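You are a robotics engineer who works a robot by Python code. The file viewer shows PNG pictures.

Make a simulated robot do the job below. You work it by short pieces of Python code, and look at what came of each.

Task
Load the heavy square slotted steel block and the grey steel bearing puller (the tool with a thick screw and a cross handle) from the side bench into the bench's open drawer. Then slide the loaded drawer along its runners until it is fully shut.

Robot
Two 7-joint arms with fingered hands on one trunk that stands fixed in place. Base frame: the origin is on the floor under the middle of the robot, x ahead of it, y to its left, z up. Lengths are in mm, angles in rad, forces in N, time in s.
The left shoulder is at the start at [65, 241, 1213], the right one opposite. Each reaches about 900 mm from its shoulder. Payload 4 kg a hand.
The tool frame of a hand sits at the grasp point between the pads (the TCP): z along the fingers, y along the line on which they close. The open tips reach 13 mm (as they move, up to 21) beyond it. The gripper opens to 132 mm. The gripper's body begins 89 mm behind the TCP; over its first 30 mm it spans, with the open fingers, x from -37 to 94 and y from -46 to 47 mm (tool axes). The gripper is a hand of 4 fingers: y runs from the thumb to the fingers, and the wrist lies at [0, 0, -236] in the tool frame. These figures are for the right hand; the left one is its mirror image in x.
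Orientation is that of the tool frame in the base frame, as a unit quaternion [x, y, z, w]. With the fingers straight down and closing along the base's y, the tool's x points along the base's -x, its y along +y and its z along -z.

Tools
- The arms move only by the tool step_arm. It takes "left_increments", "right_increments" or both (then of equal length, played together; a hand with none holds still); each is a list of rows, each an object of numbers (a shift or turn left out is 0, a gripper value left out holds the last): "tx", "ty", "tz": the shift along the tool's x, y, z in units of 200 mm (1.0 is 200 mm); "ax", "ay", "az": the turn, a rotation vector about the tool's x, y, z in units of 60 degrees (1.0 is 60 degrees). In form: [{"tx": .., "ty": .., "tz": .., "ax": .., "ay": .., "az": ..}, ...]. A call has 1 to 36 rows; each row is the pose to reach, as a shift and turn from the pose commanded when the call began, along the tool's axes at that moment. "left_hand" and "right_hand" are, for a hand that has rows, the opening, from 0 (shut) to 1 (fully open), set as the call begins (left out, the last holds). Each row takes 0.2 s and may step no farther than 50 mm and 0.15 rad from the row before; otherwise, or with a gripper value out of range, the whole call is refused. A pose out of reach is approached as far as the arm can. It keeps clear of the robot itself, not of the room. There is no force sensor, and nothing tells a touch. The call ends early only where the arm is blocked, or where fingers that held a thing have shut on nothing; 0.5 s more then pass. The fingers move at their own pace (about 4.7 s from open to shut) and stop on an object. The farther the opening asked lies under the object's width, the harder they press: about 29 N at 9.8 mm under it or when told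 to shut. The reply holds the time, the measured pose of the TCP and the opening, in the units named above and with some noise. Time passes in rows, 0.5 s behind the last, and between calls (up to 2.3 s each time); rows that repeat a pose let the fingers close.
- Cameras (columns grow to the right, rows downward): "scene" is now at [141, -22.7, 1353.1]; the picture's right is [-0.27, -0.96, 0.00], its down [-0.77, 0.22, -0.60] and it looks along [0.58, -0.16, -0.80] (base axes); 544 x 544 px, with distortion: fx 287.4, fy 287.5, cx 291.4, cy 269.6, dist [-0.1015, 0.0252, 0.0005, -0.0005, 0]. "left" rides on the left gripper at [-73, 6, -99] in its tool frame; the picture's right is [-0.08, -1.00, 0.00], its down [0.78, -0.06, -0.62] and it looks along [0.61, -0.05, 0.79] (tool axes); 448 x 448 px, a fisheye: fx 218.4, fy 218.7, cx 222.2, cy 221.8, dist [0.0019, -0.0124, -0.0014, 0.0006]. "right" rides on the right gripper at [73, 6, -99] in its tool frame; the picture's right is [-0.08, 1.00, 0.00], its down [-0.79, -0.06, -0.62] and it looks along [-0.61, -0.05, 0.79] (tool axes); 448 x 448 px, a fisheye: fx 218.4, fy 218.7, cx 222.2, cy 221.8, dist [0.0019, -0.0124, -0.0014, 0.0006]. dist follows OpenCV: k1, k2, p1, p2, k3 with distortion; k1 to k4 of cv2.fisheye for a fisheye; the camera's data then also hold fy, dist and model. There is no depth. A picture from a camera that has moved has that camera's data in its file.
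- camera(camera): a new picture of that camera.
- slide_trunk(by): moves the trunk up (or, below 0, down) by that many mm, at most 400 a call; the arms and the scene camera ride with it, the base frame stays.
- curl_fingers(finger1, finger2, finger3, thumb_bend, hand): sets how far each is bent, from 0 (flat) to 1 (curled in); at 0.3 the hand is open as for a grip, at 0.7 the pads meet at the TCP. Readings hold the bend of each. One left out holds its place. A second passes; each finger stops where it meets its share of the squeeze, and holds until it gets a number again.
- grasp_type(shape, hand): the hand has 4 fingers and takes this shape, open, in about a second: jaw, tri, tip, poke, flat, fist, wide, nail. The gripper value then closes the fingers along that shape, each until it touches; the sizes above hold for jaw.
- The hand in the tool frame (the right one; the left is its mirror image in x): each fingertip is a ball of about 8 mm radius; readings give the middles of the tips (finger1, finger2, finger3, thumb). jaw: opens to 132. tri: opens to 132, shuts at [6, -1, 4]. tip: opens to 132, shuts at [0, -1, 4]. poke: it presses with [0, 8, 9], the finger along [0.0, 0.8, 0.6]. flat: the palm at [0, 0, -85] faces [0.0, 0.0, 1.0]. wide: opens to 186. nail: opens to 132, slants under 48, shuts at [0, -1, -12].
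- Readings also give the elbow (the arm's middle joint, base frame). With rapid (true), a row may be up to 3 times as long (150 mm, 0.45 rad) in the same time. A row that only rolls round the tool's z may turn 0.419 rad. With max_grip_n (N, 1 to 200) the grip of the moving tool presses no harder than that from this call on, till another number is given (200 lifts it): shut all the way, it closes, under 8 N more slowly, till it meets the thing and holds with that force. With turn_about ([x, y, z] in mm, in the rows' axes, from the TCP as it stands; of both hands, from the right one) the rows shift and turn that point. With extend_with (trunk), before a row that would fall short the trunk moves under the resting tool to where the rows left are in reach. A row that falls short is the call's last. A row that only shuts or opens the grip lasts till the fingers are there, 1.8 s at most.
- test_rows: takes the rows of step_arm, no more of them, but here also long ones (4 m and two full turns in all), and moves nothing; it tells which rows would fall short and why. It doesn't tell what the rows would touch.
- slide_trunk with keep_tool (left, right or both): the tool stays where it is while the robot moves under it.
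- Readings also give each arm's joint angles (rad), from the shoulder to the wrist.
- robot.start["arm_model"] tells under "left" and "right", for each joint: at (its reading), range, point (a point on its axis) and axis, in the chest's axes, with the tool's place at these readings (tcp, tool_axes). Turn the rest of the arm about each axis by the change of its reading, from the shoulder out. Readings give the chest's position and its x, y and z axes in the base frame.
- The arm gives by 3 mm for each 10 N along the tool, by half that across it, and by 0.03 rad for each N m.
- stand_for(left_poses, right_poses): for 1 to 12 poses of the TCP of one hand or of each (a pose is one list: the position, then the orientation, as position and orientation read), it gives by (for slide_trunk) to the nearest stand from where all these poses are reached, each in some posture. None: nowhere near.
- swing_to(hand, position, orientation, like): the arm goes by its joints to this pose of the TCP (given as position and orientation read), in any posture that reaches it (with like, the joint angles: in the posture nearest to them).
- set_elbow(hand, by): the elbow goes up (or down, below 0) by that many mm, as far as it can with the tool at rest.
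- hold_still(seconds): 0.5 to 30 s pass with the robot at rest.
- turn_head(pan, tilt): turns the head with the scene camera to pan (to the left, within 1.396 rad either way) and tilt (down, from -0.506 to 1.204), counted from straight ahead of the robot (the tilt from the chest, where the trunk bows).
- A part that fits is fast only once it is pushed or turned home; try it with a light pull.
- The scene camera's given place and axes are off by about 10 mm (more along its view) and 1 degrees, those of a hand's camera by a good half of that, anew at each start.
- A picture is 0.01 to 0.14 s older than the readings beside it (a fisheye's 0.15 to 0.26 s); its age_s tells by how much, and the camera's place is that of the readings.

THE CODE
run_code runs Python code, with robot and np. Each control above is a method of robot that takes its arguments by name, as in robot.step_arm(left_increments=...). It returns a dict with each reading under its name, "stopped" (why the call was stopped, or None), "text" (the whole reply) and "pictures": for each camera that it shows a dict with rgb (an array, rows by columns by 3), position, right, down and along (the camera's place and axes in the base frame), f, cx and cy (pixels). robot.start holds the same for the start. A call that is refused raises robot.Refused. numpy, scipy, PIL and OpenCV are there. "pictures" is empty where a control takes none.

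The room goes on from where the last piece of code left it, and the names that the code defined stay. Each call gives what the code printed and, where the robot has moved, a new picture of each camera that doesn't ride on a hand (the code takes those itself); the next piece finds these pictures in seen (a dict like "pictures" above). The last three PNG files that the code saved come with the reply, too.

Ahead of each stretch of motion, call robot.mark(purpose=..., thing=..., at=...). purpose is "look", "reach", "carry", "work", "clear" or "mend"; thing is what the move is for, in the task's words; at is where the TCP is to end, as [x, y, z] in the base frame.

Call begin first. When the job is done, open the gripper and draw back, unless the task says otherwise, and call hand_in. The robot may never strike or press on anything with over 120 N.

Request:
begin()

```text
The code runs in /workdir/runs/start0.
time: 0.0
left_position: [482.4, 99.9, 1130.4]
left_orientation: [0.0, 1.0, 0.001, 0.0]
left_grip_width: 131.8
left_shape: jaw
left_bend: [0.3, 0.3, 0.3, 0.3]
left_fingertips: [[-22.9, 74.2, 5.8], [0.1, 74.2, 5.2], [23.3, 74.1, 5.3], [0.1, -76.4, 4.2]]
left_joint angles: [2.798, -0.059, 0.361, 1.765, -0.105, -0.983, 1.984]
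left_elbow: [225.4, 211.7, 1516.7]
right_position: [467.4, -433.8, 1133.6]
right_orientation: [0.0, 1.0, 0.0, 0.0]
right_grip_width: 131.9
right_shape: jaw
right_bend: [0.3, 0.3, 0.3, 0.3]
right_fingertips: [[22.9, 73.2, 4.3], [-0.1, 74.0, 5.2], [-23.7, 73.9, 5.0], [-0.3, -75.2, 3.9]]
right_joint angles: [2.934, 0.581, -0.054, 1.738, 2.538, 1.138, 1.623]
right_elbow: [171.2, -429.6, 1483.3]
trunk travel left (down, up): [-226.0, 125.0]
chest position: [44.2, 0.4, 1215.5]
chest axes: [[0.9983, -0.0004, -0.0576], [0.0004, 1.0, 0.0], [0.0576, 0.0, 0.9983]]
head pan, tilt: [-0.276, 0.929]
at 0 s; pictures: scene
```

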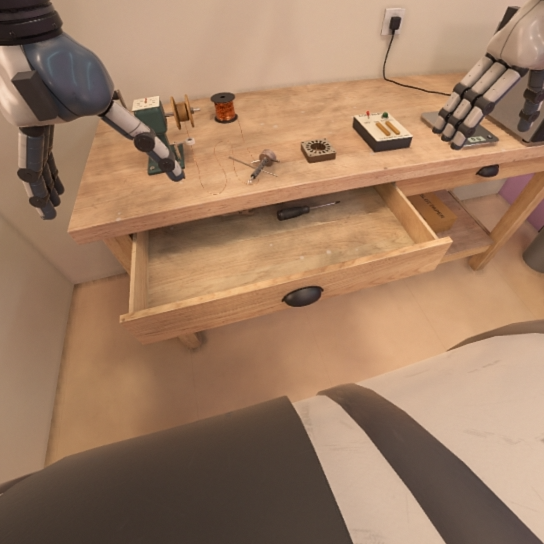

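```python
import numpy as np, cv2, json
from PIL import Image
print(robot.start.keys())
print(robot.start['text'])
print(robot.start['arm_model'])
P={}
for c in ['scene','left','right']:
    r=robot.camera(camera=c)
    p=r['pictures'][c]; P[c]=p
    print({k:v for k,v in p.items() if k!='rgb'})
    Image.fromarray(p['rgb']).resize((p['rgb'].shape[1]*2,p['rgb'].shape[0]*2),Image.LANCZOS).save(c+'0.png')
```

```text
dict_keys(['stopped', 'text', 'time', 'left_position', 'left_orientation', 'left_grip_width', 'left_shape', 'left_bend', 'left_fingertips', 'left_joint angles', 'left_elbow', 'right_position', 'right_orientation', 'right_grip_width', 'right_shape', 'right_bend', 'right_fingertips', 'right_joint angles', 'right_elbow', 'trunk travel left (down, up)', 'chest position', 'chest axes', 'head pan, tilt', 'pictures', 'arm_model'])
time: 0.0
left_position: [482.4, 99.9, 1130.4]
left_orientation: [0.0, 1.0, 0.001, 0.0]
left_grip_width: 131.8
left_shape: jaw
left_bend: [0.3, 0.3, 0.3, 0.3]
left_fingertips: [[-22.9, 74.2, 5.8], [0.1, 74.2, 5.2], [23.3, 74.1, 5.3], [0.1, -76.4, 4.2]]
left_joint angles: [2.798, -0.059, 0.361, 1.765, -0.105, -0.983, 1.984]
left_elbow: [225.4, 211.7, 1516.7]
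right_position: [467.4, -433.8, 1133.6]
right_orientation: [0.0, 1.0, 0.0, 0.0]
right_grip_width: 131.9
right_shape: jaw
right_bend: [0.3, 0.3, 0.3, 0.3]
right_fingertips: [[22.9, 73.2, 4.3], [-0.1, 74.0, 5.2], [-23.7, 73.9, 5.0], [-0.3, -75.2, 3.9]]
right_joint angles: [2.934, 0.581, -0.054, 1.738, 2.538, 1.138, 1.623]
right_elbow: [171.2, -429.6, 1483.3]
trunk travel left (down, up): [-226.0, 125.0]
chest position: [44.2, 0.4, 1215.5]
chest axes: [[0.9983, -0.0004, -0.0576], [0.0004, 1.0, 0.0], [0.0576, 0.0, 0.9983]]
head pan, tilt: [-0.276, 0.929]
{'left': {'at': [2.79811, -0.05952, 0.36181, 1.76435, -0.10472, -0.98332, 1.98461], 'range': [[-1.15192, 2.96706], [-0.40143, 2.56563], [-2.56563, 2.56563], [0.03491, 2.51327], [-2.86234, 2.86234], [-2.00713, 2.00713], [-3.00197, 3.00197]], 'point': [[20.0, 170.2, 0.0], [20.0, 241.2, 0.0], [54.6, 235.0, 96.8], [162.0, 210.0, 312.4], [257.5, 172.2, 286.9], [428.2, 100.0, 177.2], [431.4, 100.0, 122.2]], 'axis': [[0.0, -1.0, 0.0], [-0.9416, 0.0, 0.3368], [-0.3362, 0.0595, -0.9399], [0.352, 0.9336, -0.0668], [-0.7926, 0.3352, 0.5093], [-0.4021, -0.9153, -0.0232], [-0.0578, 0.0001, 0.9983]], 'slides': [False, False, False, False, False, False, False], 'tcp': [441.9, 99.9, -58.8], 'tool_axes': [[-0.9983, 0.0006, -0.0578], [0.0006, 1.0, -0.0001], [0.0578, -0.0001, -0.9983]]}, 'right': {'at': [2.93425, 0.58172, -0.05411, 1.73852, 2.53788, 1.13726, 1.62298], 'range': [[-1.15192, 2.96706], [-0.40143, 2.56563], [-2.56563, 2.56563], [0.03491, 2.51327], [-2.86234, 2.86234], [-2.00713, 2.00713], [-3.00197, 3.00197]], 'point': [[20.0, -170.2, 0.0], [20.0, -241.2, 0.0], [37.7, -297.8, 84.2], [108.6, -431.2, 273.5], [212.8, -443.1, 259.5], [412.9, -432.9, 180.3], [416.0, -432.9, 125.4]], 'axis': [[0.0, -1.0, 0.0], [0.9786, 0.0, -0.2058], [0.172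, -0.5495, 0.8176], [0.1659, 0.8343, 0.5258], [0.9287, 0.0471, -0.3678], [-0.0517, 0.9987, -0.0026], [0.0569, 0.0003, -0.9984]], 'slides': [False, False, False, False, False, False, False], 'tcp': [426.3, -432.9, -55.7], 'tool_axes': [[-0.9984, 0.0003, -0.0569], [0.0003, 1.0, 0.0003], [0.0569, 0.0003, -0.9984]]}}
{'position': array([ 141. ,  -22.7, 1353.1]), 'right': array([-0.2733, -0.9619,  0.    ]), 'down': array([-0.7705,  0.2189, -0.5987]), 'along': array([ 0.5759, -0.1636, -0.801 ]), 'f': 287.4, 'cx': 291.4, 'cy': 269.6, 'fy': 287.5, 'dist': array([-0.1015,  0.0252,  0.0005, -0.0005,  0.    ]), 'model': 'radial', 'age_s': 0.023}
{'position': array([ 554.4,  106.4, 1228.3]), 'right': array([ 7.670e-02, -9.971e-01,  2.000e-04]), 'down': array([-0.7851, -0.0603,  0.6165]), 'along': array([-0.6146, -0.0474, -0.7874]), 'f': 218.4, 'cx': 222.2, 'cy': 221.8, 'fy': 218.7, 'dist': array([ 0.0019, -0.0124, -0.0014,  0.0006]), 'model': 'fisheye', 'age_s': 0.173}
{'position': array([ 394.1, -427.4, 1232.1]), 'right': array([7.820e-02, 9.969e-01, 4.000e-04]), 'down': array([ 0.7859, -0.0619,  0.6152]), 'along': array([ 0.6133, -0.0477, -0.7884]), 'f': 218.4, 'cx': 222.2, 'cy': 221.8, 'fy': 218.7, 'dist': array([ 0.0019, -0.0124, -0.0014,  0.0006]), 'model': 'fisheye', 'age_s': 0.183}
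at 0 s; pictures: scene0.png, left0.png, right0.png
```

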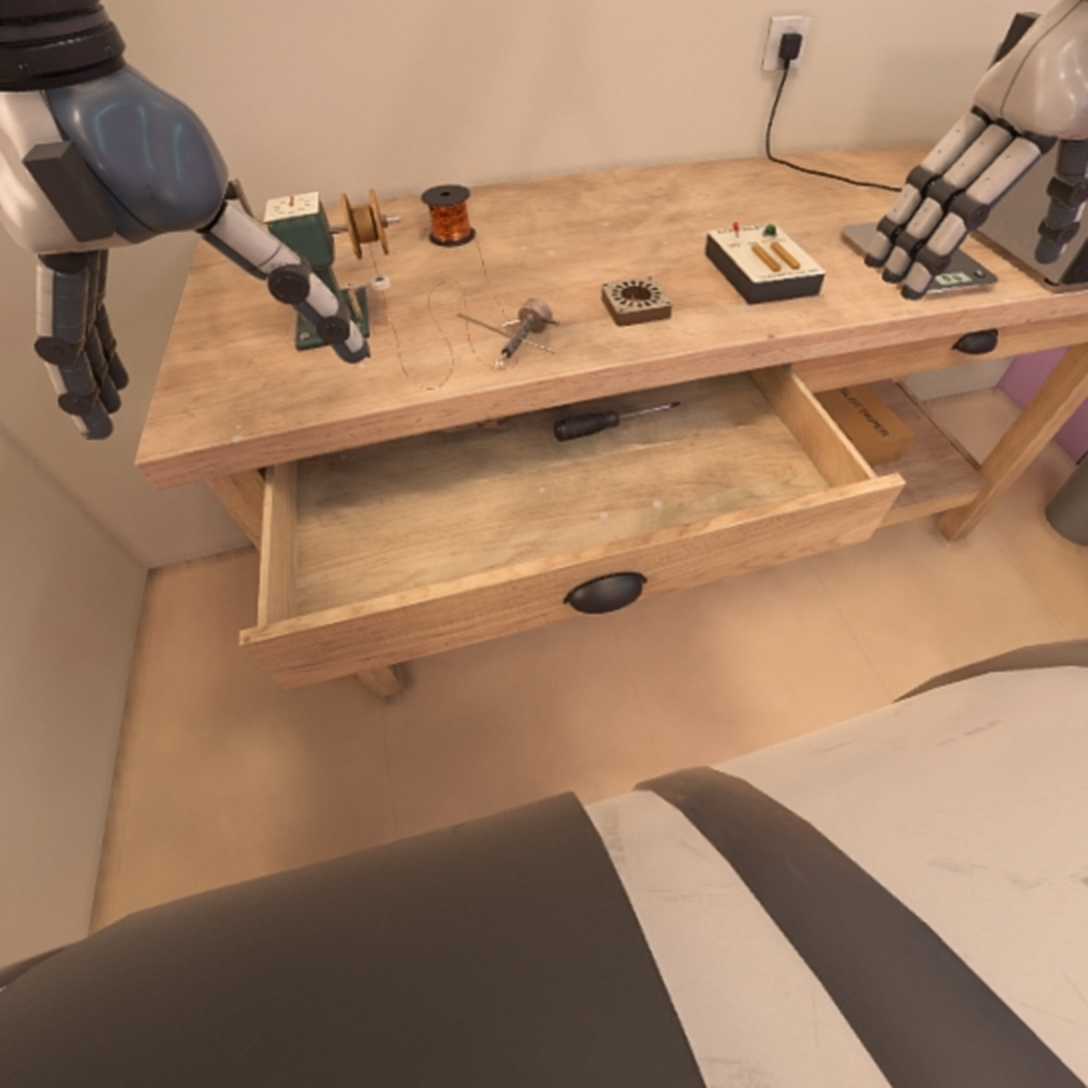

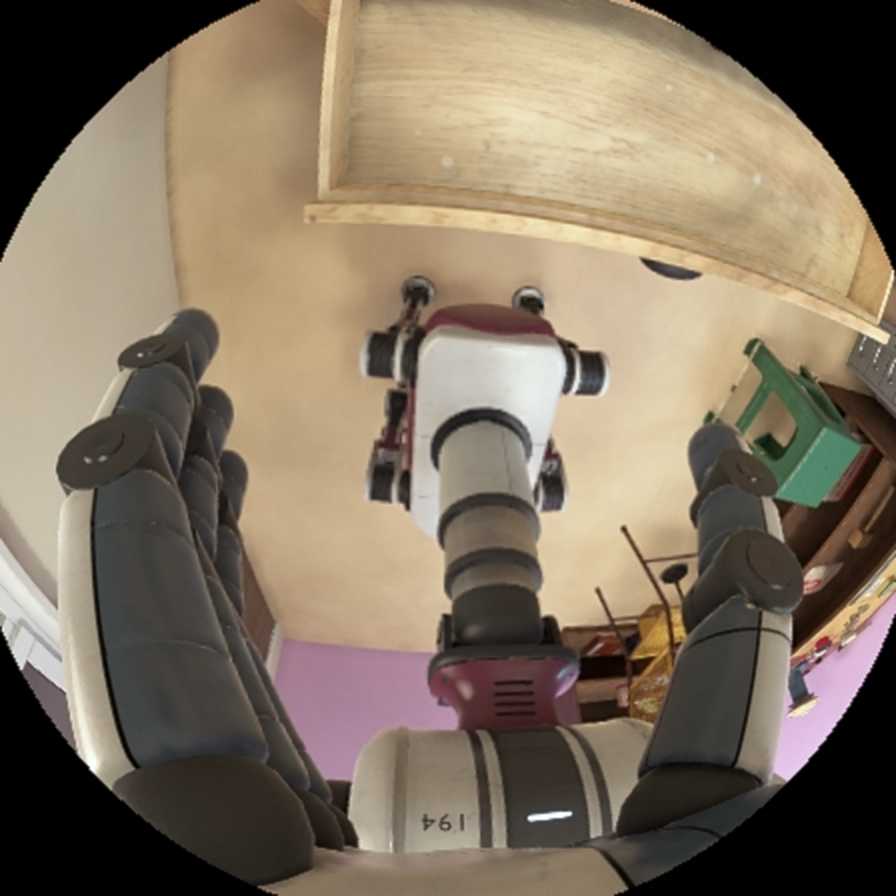

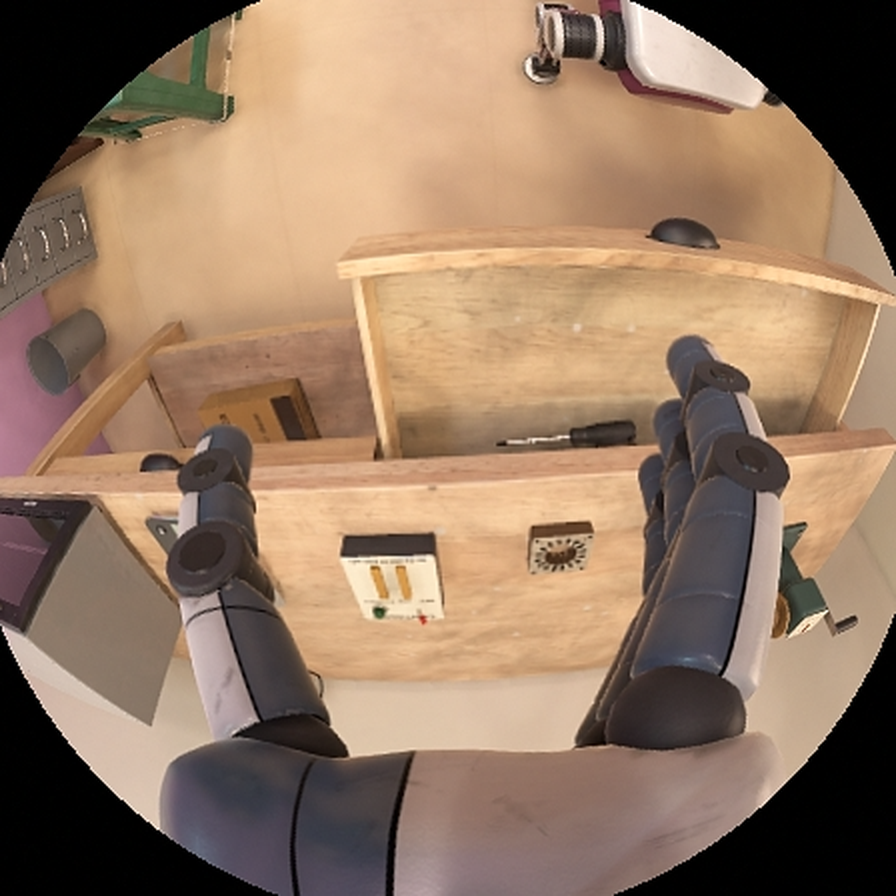

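```python
from scipy.spatial.transform import Rotation as Rot, Slerp
def K(p): return np.array([[p['f'],0,p['cx']],[0,p['fy'],p['cy']],[0,0,1.]])
def Rc(p): return np.stack([p['right'],p['down'],p['along']],1)
def ray(p,uv):
    a=np.array(uv,float).reshape(1,1,2)
    if p['model']=='fisheye': n=cv2.fisheye.undistortPoints(a,K(p),np.array(p['dist']))
    else: n=cv2.undistortPointsIter(a,K(p),np.array(p['dist']),None,None,(3,100,1e-9))
    d=Rc(p)@np.array([*n.ravel(),1.]); return np.array(p['position'],float),d/np.linalg.norm(d)
def onz(p,uv,z):
    o,d=ray(p,uv); return o+d*(z-o[2])/d[2]
def proj(p,X):
    X=np.array(X,float).reshape(-1,3); c=(X-p['position'])@Rc(p)
    if p['model']=='fisheye':
        r=np.hypot(c[:,0],c[:,1]); th=np.arctan2(r,c[:,2]); k=p['dist']
        td=th*(1+k[0]*th**2+k[1]*th**4+k[2]*th**6+k[3]*th**8)
        return np.stack([p['cx']+p['f']*td*c[:,0]/r,p['cy']+p['fy']*td*c[:,1]/r],1)
    return cv2.projectPoints(c,np.zeros(3),np.zeros(3),K(p),np.array(p['dist']))[0].reshape(-1,2)
def tri(*obs):
    A=np.zeros((3,3));b=np.zeros(3);rs=[ray(p,uv) for p,uv in obs]
    for o,d in rs:
        M=np.eye(3)-np.outer(d,d);A+=M;b+=M@o
    X=np.linalg.solve(A,b)
    return X.round(1),[round(float(np.linalg.norm(np.cross(X-o,d))),1) for o,d in rs]
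from PIL import ImageDraw
def crop(p,box,s,name,grid=10):
    x0,y0,x1,y1=box
    im=Image.fromarray(p['rgb'] if isinstance(p,dict) else p).crop(box).resize(((x1-x0)*s,(y1-y0)*s),Image.BICUBIC)
    d=ImageDraw.Draw(im)
    if grid:
        for x in range((x0//grid+1)*grid,x1,grid):
            X=(x-x0+.5)*s; d.line([(X,0),(X,8)],fill='blue'); d.text((X+2,8),str(x),fill='blue')
        for y in range((y0//grid+1)*grid,y1,grid):
            Y=(y-y0+.5)*s; d.line([(0,Y),(8,Y)],fill='blue'); d.text((10,Y-4),str(y),fill='blue')
    im.save(name); return im
def avg(c,n=6):
    ps=[robot.camera(camera=c)['pictures'][c] for i in range(n)]
    p=dict(ps[-1]); p['rgb']=np.mean([q['rgb'].astype(float) for q in ps],0).round().astype(np.uint8)
    for k in ['position','right','down','along']: p[k]=np.mean([q[k] for q in ps],0)
    return p
S0=avg('scene');R0=avg('right');L0=avg('left')
crop(S0,(215,125,345,200),8,'a.png')
crop(R0,(240,240,320,300),12,'b.png')
crop(S0,(100,170,470,360),3,'c.png',20)
```

```text
at 0 s; pictures: a.png, b.png, c.png
```

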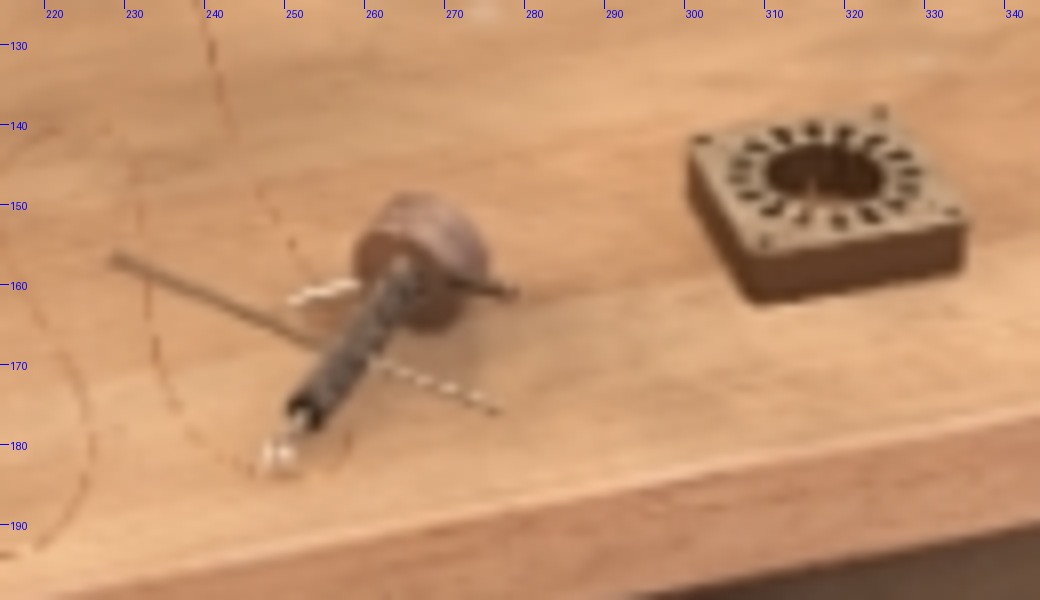

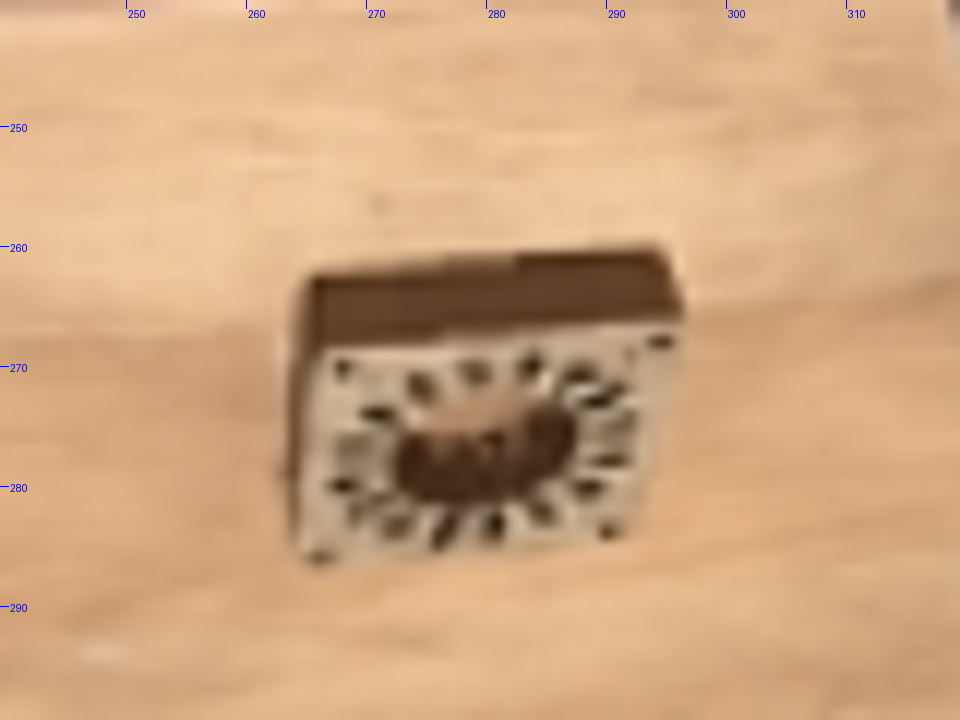

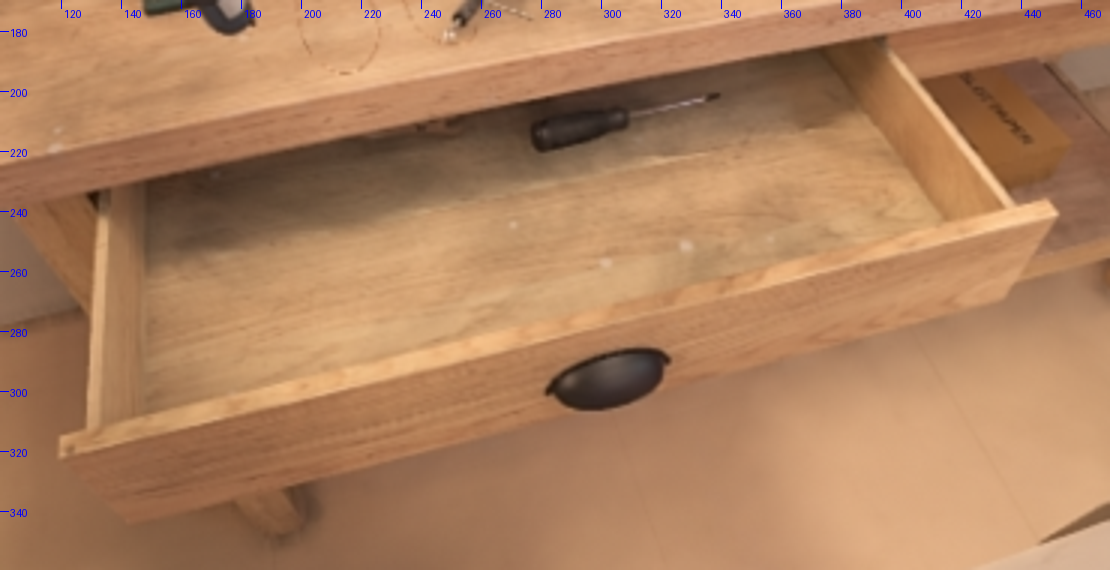

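```python
crop(R0,(160,95,448,250),4,'a.png',20)
crop(L0,(140,0,448,180),4,'b.png',20)
print('block holes')
print(tri((S0,(310.3,154.6)),(R0,(294.5,268))))
print(tri((S0,(333.3,151)),(R0,(268,270.2))))
print(tri((S0,(324.5,138.6)),(R0,(266,285.9))))
print(tri((S0,(302.3,141.9)),(R0,(290.3,283.7))))
print('bottom',tri((S0,(308.7,162.6)),(R0,(294.5,260))),tri((S0,(334.7,158.3)),(R0,(265,262.4))))
print('spots',tri((S0,(328,251.5)),(R0,(288.3,163.5)),(L0,(378.5,89))),tri((S0,(301.5,257)),(R0,(315.3,163.5)),(L0,(355.3,78.3))))
print('screwdriver tip',tri((S0,(339.3,201.5)),(R0,(248.5,221.5))))
print('front corners',tri((S0,(452,241)),(R0,(169,131.5))),tri((S0,(119.3,321.7)),(L0,(152.5,110.5))))
```

```text
block holes
(array([ 825.3, -276.2,  902.1]), [11.3, 11.3])
(array([ 823.3, -344.9,  903.6]), [11.8, 11.8])
(array([ 895.5, -344.6,  902.1]), [13.2, 13.2])
(array([ 898.5, -275.4,  900.1]), [12.7, 12.7])
bottom (array([ 820.7, -271.4,  879.9]), [11.7, 11.7]) (array([ 817. , -349.7,  883.1]), [12.1, 12.1])
spots (array([ 616. , -273.6,  734.2]), [8.1, 6.6, 5.5]) (array([ 618.1, -197.1,  732. ]), [9.3, 7.2, 6.1])
screwdriver tip (array([ 798.1, -377.5,  734.7]), [10.2, 10.2])
front corners (array([ 481. , -529.8,  847.8]), [0.1, 0.1]) (array([486.4, 239.4, 828.5]), [10.3, 10.3])
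at 0 s; pictures: a.png, b.png
```

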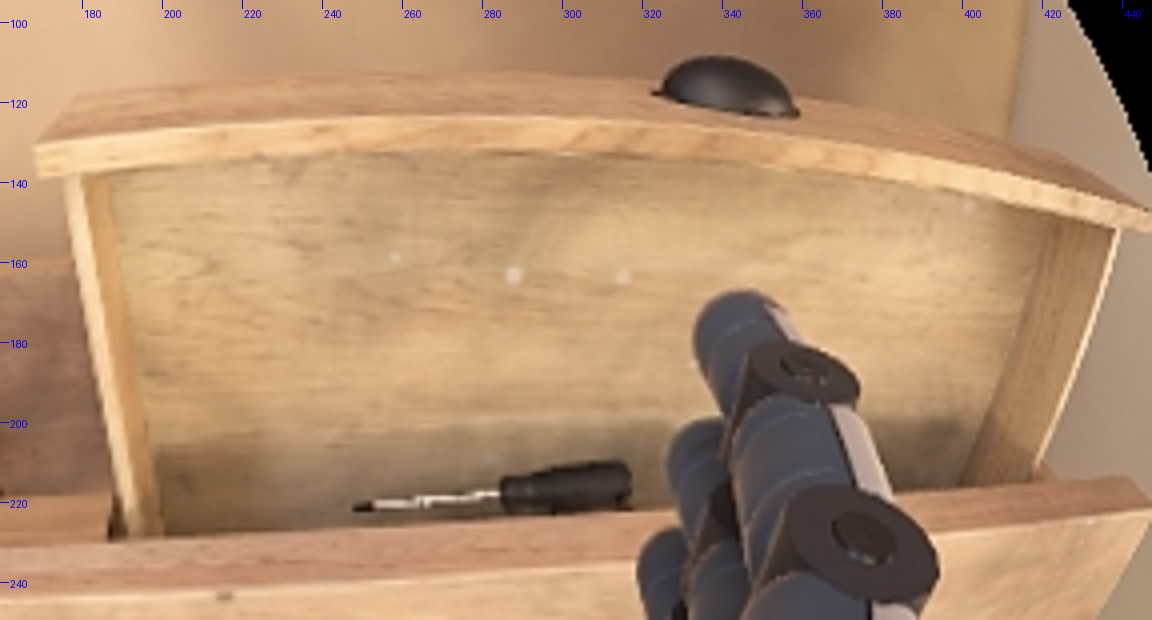

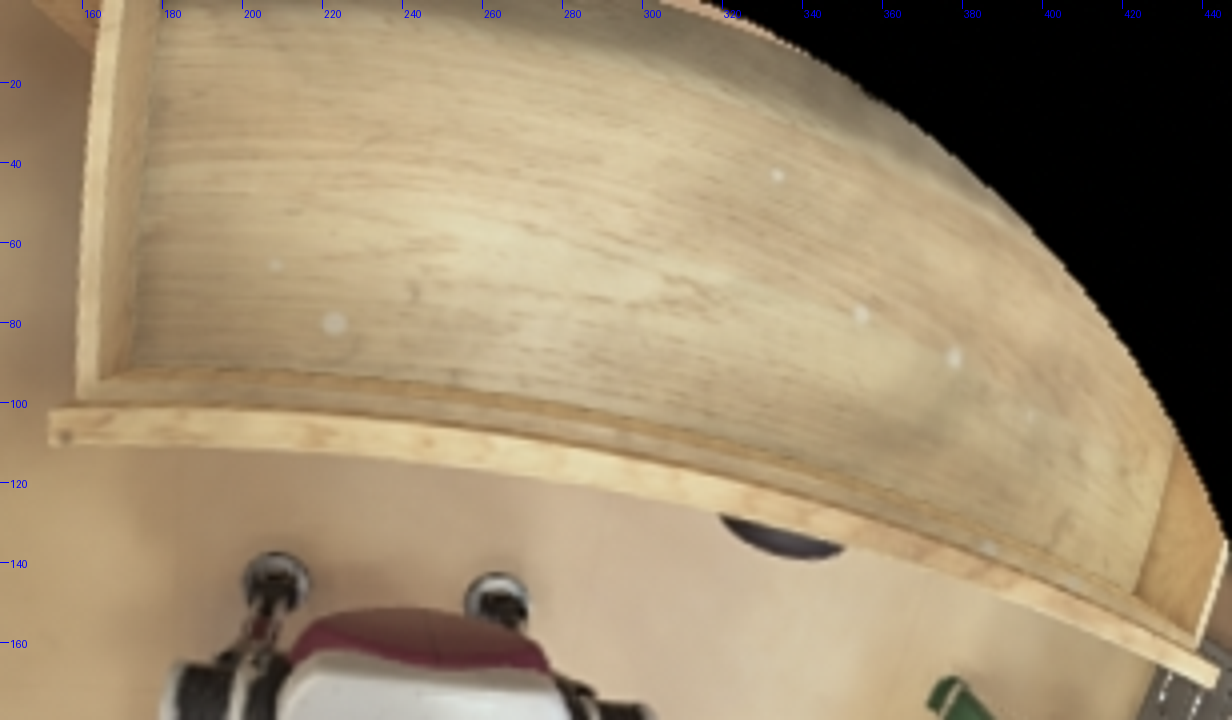

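```python
st=robot.start
def pose(r,h): return np.array(r[h+'_position'],float),Rot.from_quat(r[h+'_orientation'])
def tips(r,h):
    p,R=pose(r,h); return p+R.apply(np.array(r[h+'_fingertips']))
def overlay(p,pts,box,s,name,rad=8,grid=10):
    im=crop(p,box,s,name,grid); d=ImageDraw.Draw(im)
    for X in np.array(pts).reshape(-1,3):
        v=X-p['position']; v/=np.linalg.norm(v); a=np.cross(v,[0.3,0.2,1]);a/=np.linalg.norm(a);b=np.cross(v,a)
        uv=proj(p,[X+rad*(a*np.cos(t)+b*np.sin(t)) for t in np.linspace(0,2*np.pi,30)])
        d.line([((u-box[0]+.5)*s,(w-box[1]+.5)*s) for u,w in uv],fill='red')
    im.save(name); return im
T=np.vstack([tips(st,'left'),tips(st,'right')])
a=overlay(S0,T,(10,140,210,240),5,'a.png'); b=overlay(S0,T,(344,80,544,180),5,'a.png')
im=Image.new('RGB',(1000,1000)); im.paste(a,(0,0)); im.paste(b,(0,500)); im.save('a.png')
overlay(R0,T[4:],(70,150,410,300),4,'b.png',grid=20)
overlay(L0,T[:4],(50,140,400,290),4,'c.png',grid=20)
print(proj(S0,T),proj(R0,T[4:]),proj(L0,T[:4]))
```

```text
[[ 74.71157247 194.02967947]
 [ 71.05192898 204.57561472]
 [ 67.52923024 216.51262892]
 [187.04940514 181.04517334]
 [453.17921432 153.41627378]
 [443.54767316 146.032099  ]
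 [434.96454993 138.246886  ]
 [516.26118263 136.27822005]] [[345.69996542 173.08496979]
 [338.60214663 205.38055119]
 [330.66754176 233.96412018]
 [107.00037324 221.64259498]] [[ 97.57114084 170.38620069]
 [104.78835474 204.18467397]
 [112.9092365  232.35935759]
 [339.97094553 219.60536299]]
at 0 s; pictures: a.png, b.png, c.png
```

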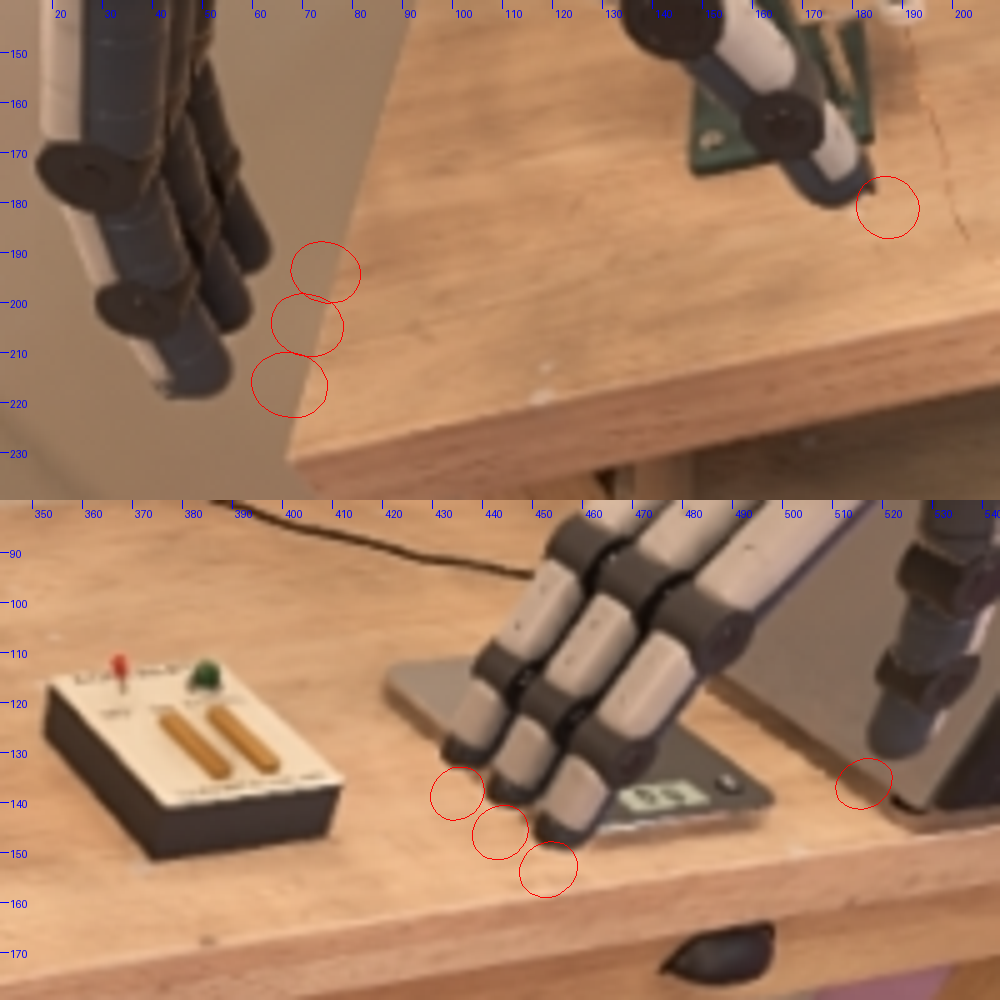

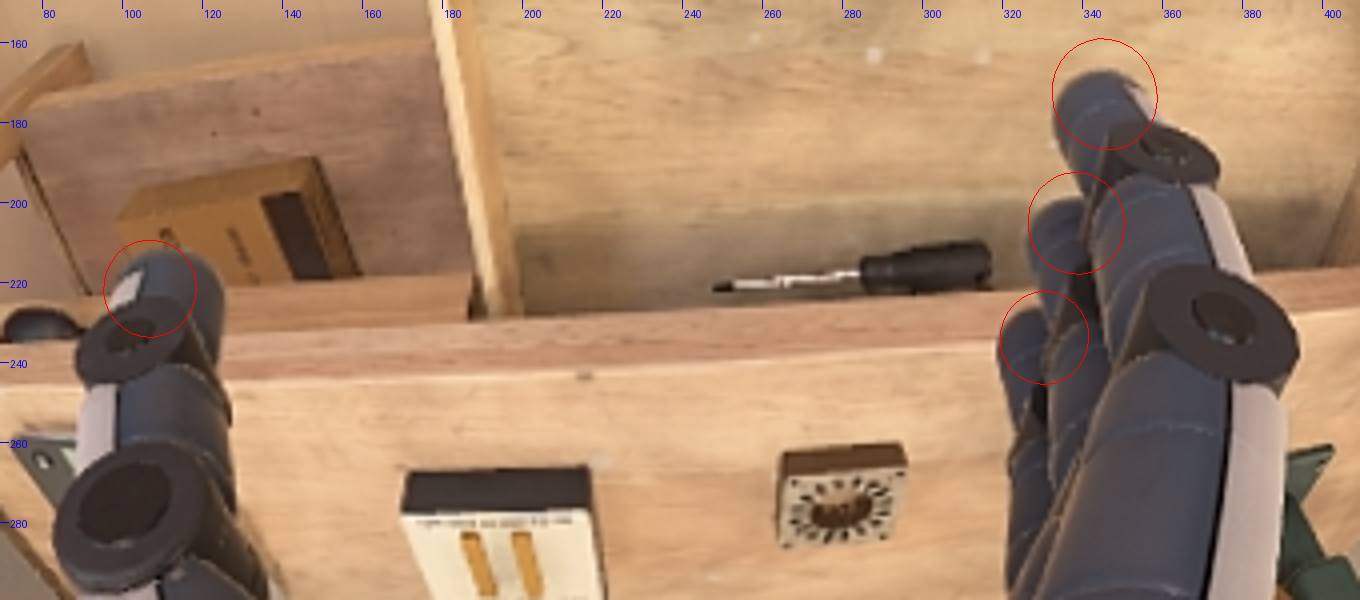

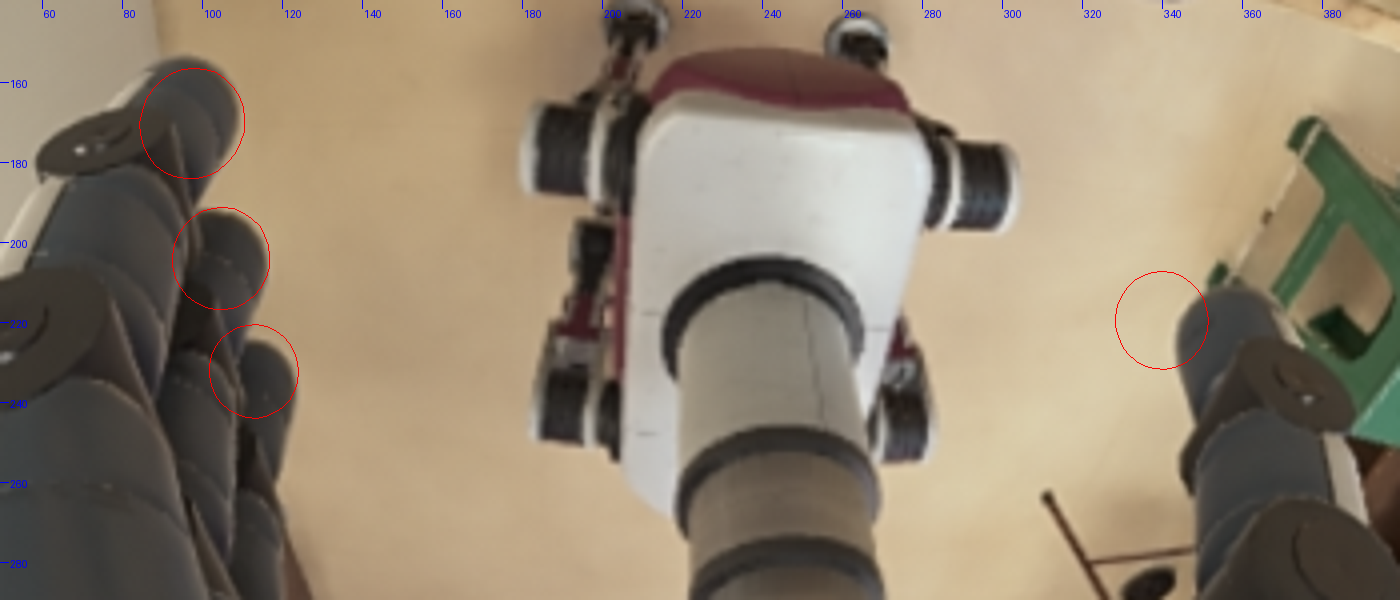

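```python
from scipy.optimize import least_squares
np.set_printoptions(suppress=True,precision=2,linewidth=160)
S0['cam']='scene';R0['cam']='right';L0['cam']='left'
CAMS=['scene','left','right']
CAL={c:np.zeros(6) for c in CAMS}
def fix(p,cal=None):
    c=(cal or CAL)[p['cam']]; q=dict(p); R=Rc(p)
    U,_,Vt=np.linalg.svd(R);R=U@Vt
    q['position']=p['position']+R@c[:3]; R2=R@Rot.from_rotvec(np.radians(c[3:])).as_matrix()
    q['right'],q['down'],q['along']=R2.T; return q
known=[(S0,T,[(57.5,188),(53.5,199.5),(49,212.3),(176.5,174.3),(456.3,143.3),(446.3,135),(437.3,127.7),(523,125.8)],1.0),
 (R0,T[4:],[(346,181),(338,211),(329.5,237.5),(112,225.5)],2.0),
 (L0,T[:4],[(95.5,168),(103.5,205),(111.5,236),(357,225)],2.0)]
F={'h1':[(S0,(310.3,154.6)),(R0,(294.5,268))],'h2':[(S0,(333.3,151)),(R0,(268,270.2))],'h3':[(S0,(324.5,138.6)),(R0,(266,285.9))],'h4':[(S0,(302.3,141.9)),(R0,(290.3,283.7))],
'b1':[(S0,(308.7,162.6)),(R0,(294.5,260))],'b2':[(S0,(334.7,158.3)),(R0,(265,262.4))],
's1':[(S0,(328.2,251.6)),(R0,(287.9,163.2)),(L0,(377.8,88.8))],'s2':[(S0,(301.5,257.2)),(R0,(315.2,163.5)),(L0,(355,78))],
's3':[(S0,(270.6,244.3)),(L0,(333.8,43.2))],'s4':[(R0,(401.3,146)),(L0,(223,80.2))],'s5':[(S0,(356.3,249)),(R0,(258.3,158.8)),(L0,(397.5,103.5))],
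'sd':[(S0,(339.3,201.3)),(R0,(247.7,221.3))],
'fr':[(S0,(452.3,241)),(R0,(168,131)),(L0,(442.7,171.3))],'fr2':[(S0,(448.5,235.8)),(R0,(169,138.8)),(L0,(444.3,166))],
'fl':[(S0,(119.2,322)),(L0,(151.5,110.5))],'fl2':[(S0,(119.5,315)),(L0,(151.7,102))],
'knot':[(S0,(385.2,167.8)),(R0,(215.5,243.3))],
'tc':[(S0,(67,231.5)),(R0,(448,222))],
'box1':[(S0,(374.2,151.5)),(R0,(216.5,265.7))],'box2':[(S0,(409,146.8)),(R0,(171,267.2))],'box3':[(S0,(412,136.5)),(R0,(169.5,277.8))],'box4':[(S0,(376,141.3)),(R0,(217.3,276.7))],
'hl':[(S0,(281.5,300.5)),(R0,(359.3,123))],'hr':[(S0,(323,289.8)),(R0,(322.3,117.7))]}
PL=[['h1','h2','h3','h4'],['s1','s2','s3','s4','s5'],['fr','fr2','fl','fl2'],['b1','b2','knot','box1','box2','tc'],['hl','hr'],['box3','box4']]
def BA(verbose=True):
    global CAL,X3
    names=list(F); x0=np.concatenate([CAL[c] for c in CAMS]+[tri(*[(fix(p),uv) for p,uv in F[n]])[0] for n in names])
    sig={'scene':[10,10,20,1,1,1],'left':[6,6,10,.6,.6,.6],'right':[6,6,10,.6,.6,.6]}
    pics={id(p):p for n in names for p,uv in F[n]}
    byp={i:[(k,uv) for k,n in enumerate(names) for p,uv in F[n] if id(p)==i] for i in pics}
    def res(x):
        cal={c:x[6*i:6*i+6] for i,c in enumerate(CAMS)}; X=x[18:].reshape(-1,3); r=[]
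        for c in CAMS: r.append(cal[c]/sig[c])
        for p,Y,uv,s in known: r.append(((proj(fix(p,cal),Y)-uv)/s).ravel())
        for i,p in pics.items():
            r.append(((proj(fix(p,cal),X[[k for k,_ in byp[i]]])-[uv for _,uv in byp[i]])/0.5).ravel())
        for g in PL:
            z=X[[names.index(n) for n in g],2]; r.append((z-z.mean())/0.5)
        return np.concatenate(r)
    s=least_squares(res,x0,loss='soft_l1',f_scale=2)
    CAL={c:s.x[6*i:6*i+6] for i,c in enumerate(CAMS)}; X3=dict(zip(names,s.x[18:].reshape(-1,3)))
    sd=np.sqrt(np.diag(np.linalg.inv(s.jac.T@s.jac)))
    print(CAL,s.cost)
    if verbose:
        for k,n in enumerate(names): print(n,X3[n],sd[18+3*k:21+3*k],[np.round(np.linalg.norm(proj(fix(p),X3[n])[0]-uv),1).item() for p,uv in F[n]])
        for p,Y,uv,s_ in known: print((proj(fix(p),Y)-uv).ravel())
BA()
```

```text
{'scene': array([ 4.26, -3.05, 19.54, -1.08,  0.21,  0.33]), 'left': array([-5.66, -2.66, 11.67, -0.2 , -0.13, -0.5 ]), 'right': array([-3.94, -3.63, -5.42, -0.38,  0.54, -0.41])} 12.521986075995722
h1 [ 813.54 -276.04  897.52] [3.13 1.64 3.51] [0.1, 0.2]
h2 [ 813.89 -344.16  897.43] [3.18 1.79 3.52] [0.1, 0.1]
h3 [ 882.42 -343.63  897.44] [3.75 1.98 3.54] [0.1, 0.1]
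h4 [ 882.23 -275.37  897.48] [3.68 1.83 3.54] [0.1, 0.1]
b1 [ 808.4  -271.33  876.14] [3.43 1.65 3.45] [0.1, 0.1]
b2 [ 808.78 -349.06  876.11] [3.5  1.83 3.46] [0.2, 0.2]
s1 [ 612.91 -271.71  717.61] [2.89 1.5  2.81] [0.1, 0.3, 0.2]
s2 [ 614.33 -194.09  717.72] [2.87 1.35 2.81] [0.2, 0.2, 0.2]
s3 [ 683.57 -123.67  717.72] [3.25 1.46 2.84] [0.2, 0.1]
s4 [538.75 112.52 717.64] [2.9  1.45 2.84] [0.3, 0.2]
s5 [ 599.23 -351.7   717.73] [2.89 1.65 2.81] [0.2, 0.1, 0.3]
sd [ 797.21 -379.43  720.3 ] [4.75 2.27 5.4 ] [0.2, 0.1]
fr [ 483.06 -540.62  822.21] [2.38 1.86 2.13] [0.3, 0.3, 0.1]
fr2 [ 500.01 -541.05  822.12] [2.4  1.87 2.13] [0.2, 0.1, 0.5]
fl [482.37 237.26 822.22] [2.25 1.6  2.13] [0.1, 0.1]
fl2 [498.63 237.   822.23] [2.28 1.61 2.14] [0.2, 0.1]
knot [ 731.42 -467.79  876.12] [2.99 2.13 3.45] [0.1, 0.1]
tc [726.64 350.85 876.11] [3.5  3.23 3.48] [0.1, 0.2]
box1 [ 810.75 -472.92  876.22] [3.7  2.37 3.47] [0.5, 0.3]
box2 [ 811.04 -591.49  876.15] [3.86 3.13 3.48] [0.1, 0.0]
box3 [ 810.27 -589.34  911.18] [4.54 3.32 3.93] [0.2, 0.1]
box4 [ 809.81 -470.08  911.23] [4.26 2.35 3.9 ] [0.1, 0.1]
hl [ 480.34 -100.07  753.56] [2.78 1.37 2.73] [0.8, 0.9]
hr [ 479.42 -204.57  753.43] [2.64 1.2  2.7 ] [0.2, 0.2]
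[-0.02  0.4  -0.28  0.08  0.09 -0.02 -0.58 -0.67  0.65  0.04  0.41  0.67  0.3  -0.11 -0.48 -0.33]
[-0.78  0.   -0.31  0.19  0.06  0.47  1.68 -0.54]
[-0.03  0.05 -0.06  0.41  0.92 -0.07 -0.09 -0.7 ]
at 0 s; pictures: none, as the robot has not moved
```

```python
S=fix(S0);R_=fix(R0)
for n,uv,zs in [('hub',(267,157),[890,896,900]),('screw start',(265,159.5),[890,896]),('screw end',(252.5,176),[882,890,896]),('ball',(249.3,181),[880,885,896]),('barL',(228.5,156.7),[878,885,896,915]),('barR',(277,176),[878,885,896,915]),('pinL',(250.3,162.3),[878,896]),('pinR',(279.3,161.3),[878,896])]:
    print(n,[onz(S,uv,z) for z in zs])
def ortho(p,xr,yr,z,s,name):
    xs=np.arange(xr[1],xr[0],-1/s); ys=np.arange(yr[1],yr[0],-1/s)
    G=np.stack([*np.meshgrid(xs,ys,indexing='ij'),np.full((len(xs),len(ys)),z)],-1)
    uv=proj(p,G.reshape(-1,3)).reshape(len(xs),len(ys),2).astype(np.float32)
    im=Image.fromarray(cv2.remap(p['rgb'],uv[...,0],uv[...,1],cv2.INTER_CUBIC)); d=ImageDraw.Draw(im)
    g=20 if s>=2 else 50
    for x in range((xr[0]//g+1)*g,xr[1],g): d.line([(0,(xr[1]-x)*s),(8,(xr[1]-x)*s)],fill='blue'); d.text((10,(xr[1]-x)*s-4),str(x),fill='blue')
    for y in range((yr[0]//g+1)*g,yr[1],g): d.line([((yr[1]-y)*s,0),((yr[1]-y)*s,8)],fill='blue'); d.text(((yr[1]-y)*s,10),str(y),fill='blue')
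    im.save(name); return im
ortho(S,(700,1000),(-220,80),880,3,'a.png')
S0b=avg('scene',20); 
crop(S0b,(222,140,288,192),16,'b.png',5)
crop(S0b,(130,85,300,205),6,'c.png',10)
```

```text
hub [array([ 846.93, -162.95,  890.  ]), array([ 837.67, -161.19,  896.  ]), array([ 831.5 , -160.01,  900.  ])]
screw start [array([ 836.75, -154.99,  890.  ]), array([ 827.62, -153.33,  896.  ])]
screw end [array([ 784.91, -109.15,  882.  ]), array([ 773.86, -107.77,  890.  ]), array([ 765.58, -106.74,  896.  ])]
ball [array([769.3 , -97.41, 880.  ]), array([762.59, -96.69, 885.  ]), array([747.84, -95.09, 896.  ])]
barL [array([899.78, -62.35, 878.  ]), array([888.46, -61.87, 885.  ]), array([870.66, -61.12, 896.  ]), array([839.92, -59.81, 915.  ])]
barR [array([ 771.8 , -171.43,  878.  ]), array([ 762.41, -169.29,  885.  ]), array([ 747.67, -165.93,  896.  ]), array([ 722.2 , -160.14,  915.  ])]
pinL [array([ 853.72, -116.35,  878.  ]), array([ 826.4 , -113.01,  896.  ])]
pinR [array([ 835.01, -194.28,  878.  ]), array([ 808.41, -187.9 ,  896.  ])]
at 0 s; pictures: a.png, b.png, c.png
```

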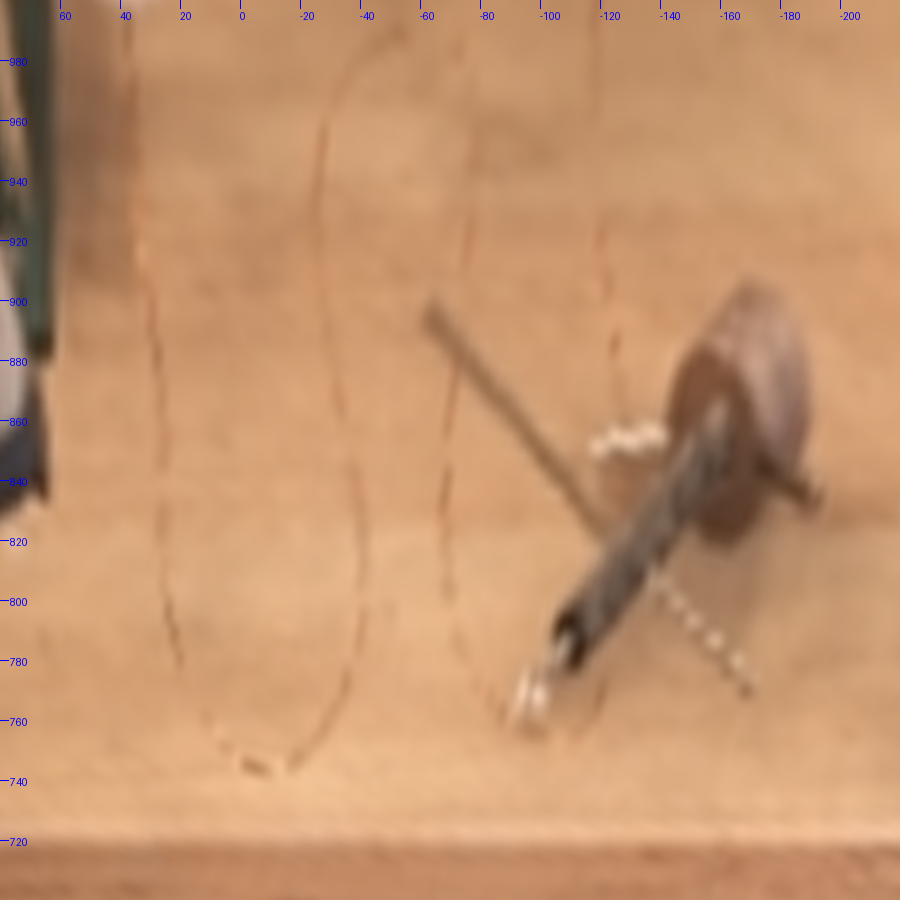

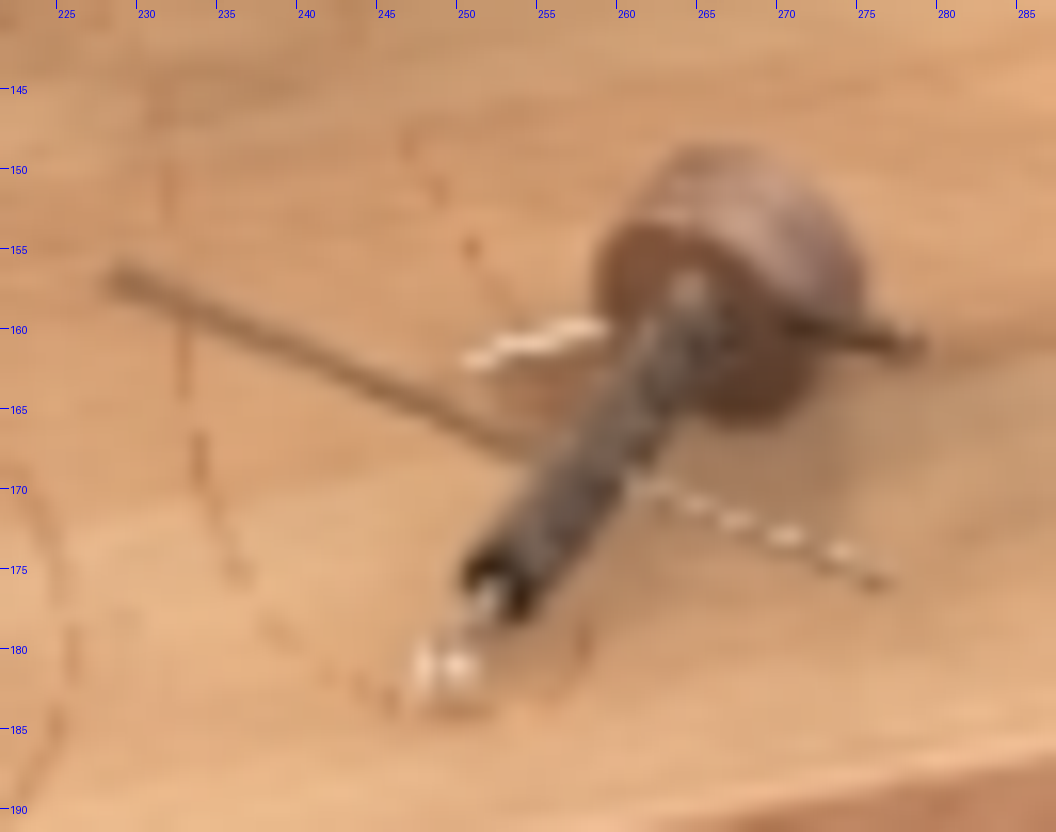

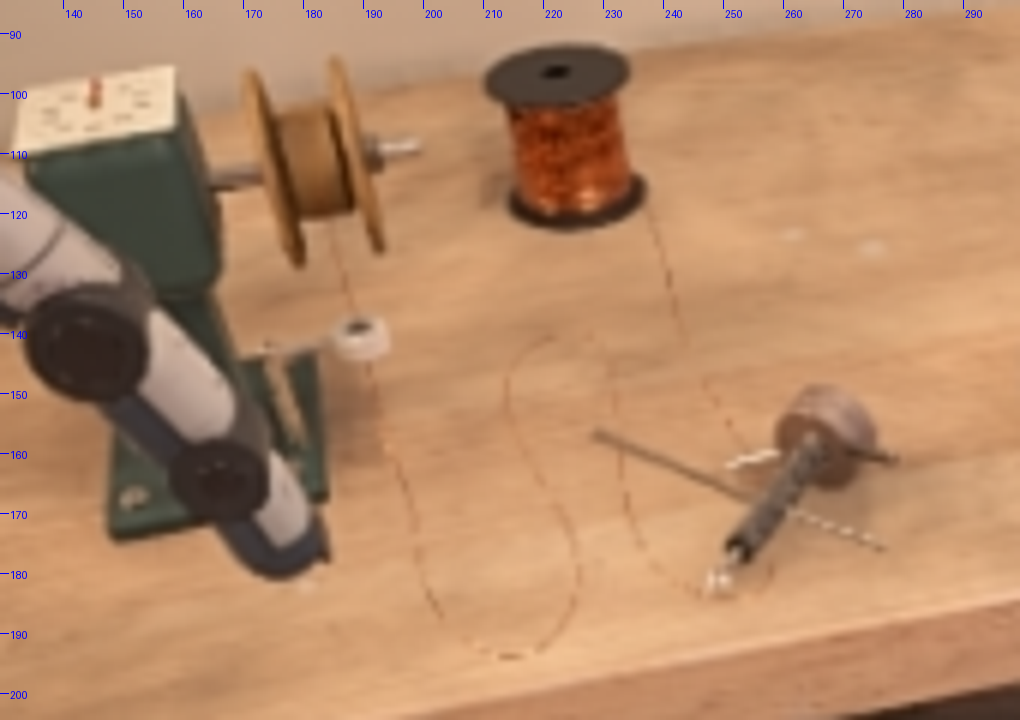

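```python
def ori(yaw=0,tilt=0,tdir=0):
    # fingers down, yaw about base z (deg); then fingers leaned by tilt toward base direction tdir
    R=Rot.from_euler('z',yaw,degrees=True)*Rot.from_quat([0,1,0,0])
    a=np.radians(tdir); ax=np.array([np.sin(a),-np.cos(a),0])
    return Rot.from_rotvec(ax*np.radians(tilt))*R
def PO(p,R): return [float(v) for v in p]+[float(v) for v in R.as_quat()]
print(ori(0,20).apply([0,0,1]))
for yaw in [0,90,180,-90]:
  for t in [0,10,20,30]:
    r=robot.stand_for(right_poses=[PO([848,-310,892],ori(yaw,t)),PO([848,-310,960],ori(yaw,t))])
    print(yaw,t,r['text'])
for yaw in [0,90,180,-90]:
    r=robot.stand_for(right_poses=[PO([848,-310,892],ori(yaw,0)),PO([848,-310,960],ori(yaw,0)),PO([610,-310,735],ori(yaw,0))])
    print(yaw,r['text'])
```

```text
[ 0.34  0.   -0.94]
0 0 by: None
0 10 by: None
0 20 by: -200.0
0 30 by: -200.0
90 0 by: None
90 10 by: None
90 20 by: -200.0
90 30 by: -200.0
180 0 by: None
180 10 by: None
180 20 by: -200.0
180 30 by: -200.0
-90 0 by: None
-90 10 by: None
-90 20 by: -200.0
-90 30 by: -200.0
0 by: None
90 by: None
180 by: None
-90 by: None
at 0 s; pictures: scene
```

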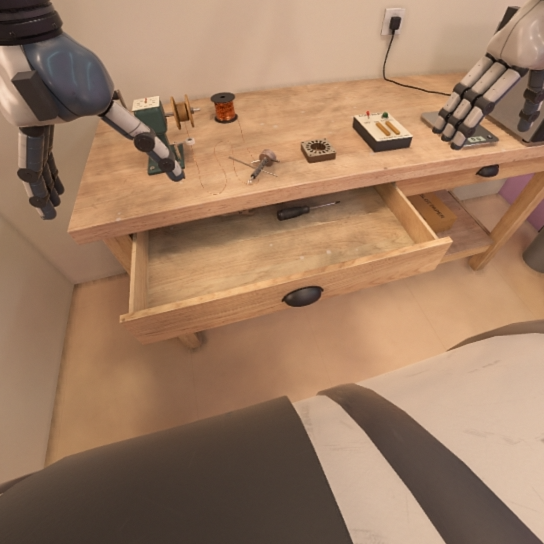

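```python
for t in [10,12,14,16,18,20,25,30,35,40,45,50,55,60]:
    print(t,[robot.stand_for(right_poses=[PO([x,-310,z],ori(180,t))])['by'] for x,z in [(848,890),(848,950),(835,890),(820,890)]], [robot.stand_for(right_poses=[PO([820,-150,z],ori(180,t))])['by'] for z in (895,960)])
for x in range(660,860,20):
    print(x,[robot.stand_for(right_poses=[PO([x,-241,z],ori(180,0))])['by'] for z in (735,800,890,1000,1100)])
```

```text
10 [-200.0, None, -200.0, -200.0] [-200.0, -200.0]
12 [-200.0, None, -200.0, -200.0] [-200.0, -200.0]
14 [-200.0, -200.0, -200.0, -200.0] [-200.0, -200.0]
16 [-200.0, -200.0, -200.0, -200.0] [-200.0, -200.0]
18 [-200.0, -200.0, -200.0, -200.0] [-200.0, -200.0]
20 [-200.0, -200.0, -200.0, -200.0] [-200.0, -200.0]
25 [-200.0, -200.0, -200.0, -200.0] [-200.0, -200.0]
30 [-200.0, -200.0, -200.0, -200.0] [-200.0, -200.0]
35 [-200.0, -200.0, -200.0, -200.0] [-200.0, -200.0]
40 [-200.0, -200.0, -200.0, -200.0] [-200.0, -200.0]
45 [-200.0, -200.0, -200.0, -200.0] [-200.0, -200.0]
50 [-200.0, -200.0, -200.0, -100.0] [-100.0, -100.0]
55 [-200.0, -200.0, -100.0, -100.0] [-100.0, -100.0]
60 [-200.0, -100.0, -100.0, -100.0] [-100.0, -100.0]
660 [-200.0, -200.0, -200.0, -200.0, -200.0]
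680 [-200.0, -200.0, -200.0, -200.0, -200.0]
700 [-200.0, -200.0, -200.0, -200.0, -200.0]
720 [-200.0, -200.0, -200.0, -200.0, -200.0]
740 [-200.0, -200.0, -200.0, -200.0, None]
760 [-200.0, -200.0, -200.0, -200.0, None]
780 [-200.0, -200.0, -200.0, None, None]
800 [-200.0, -200.0, -200.0, None, None]
820 [-200.0, -200.0, None, None, None]
840 [None, None, None, None, None]
at 0 s; pictures: scene
```

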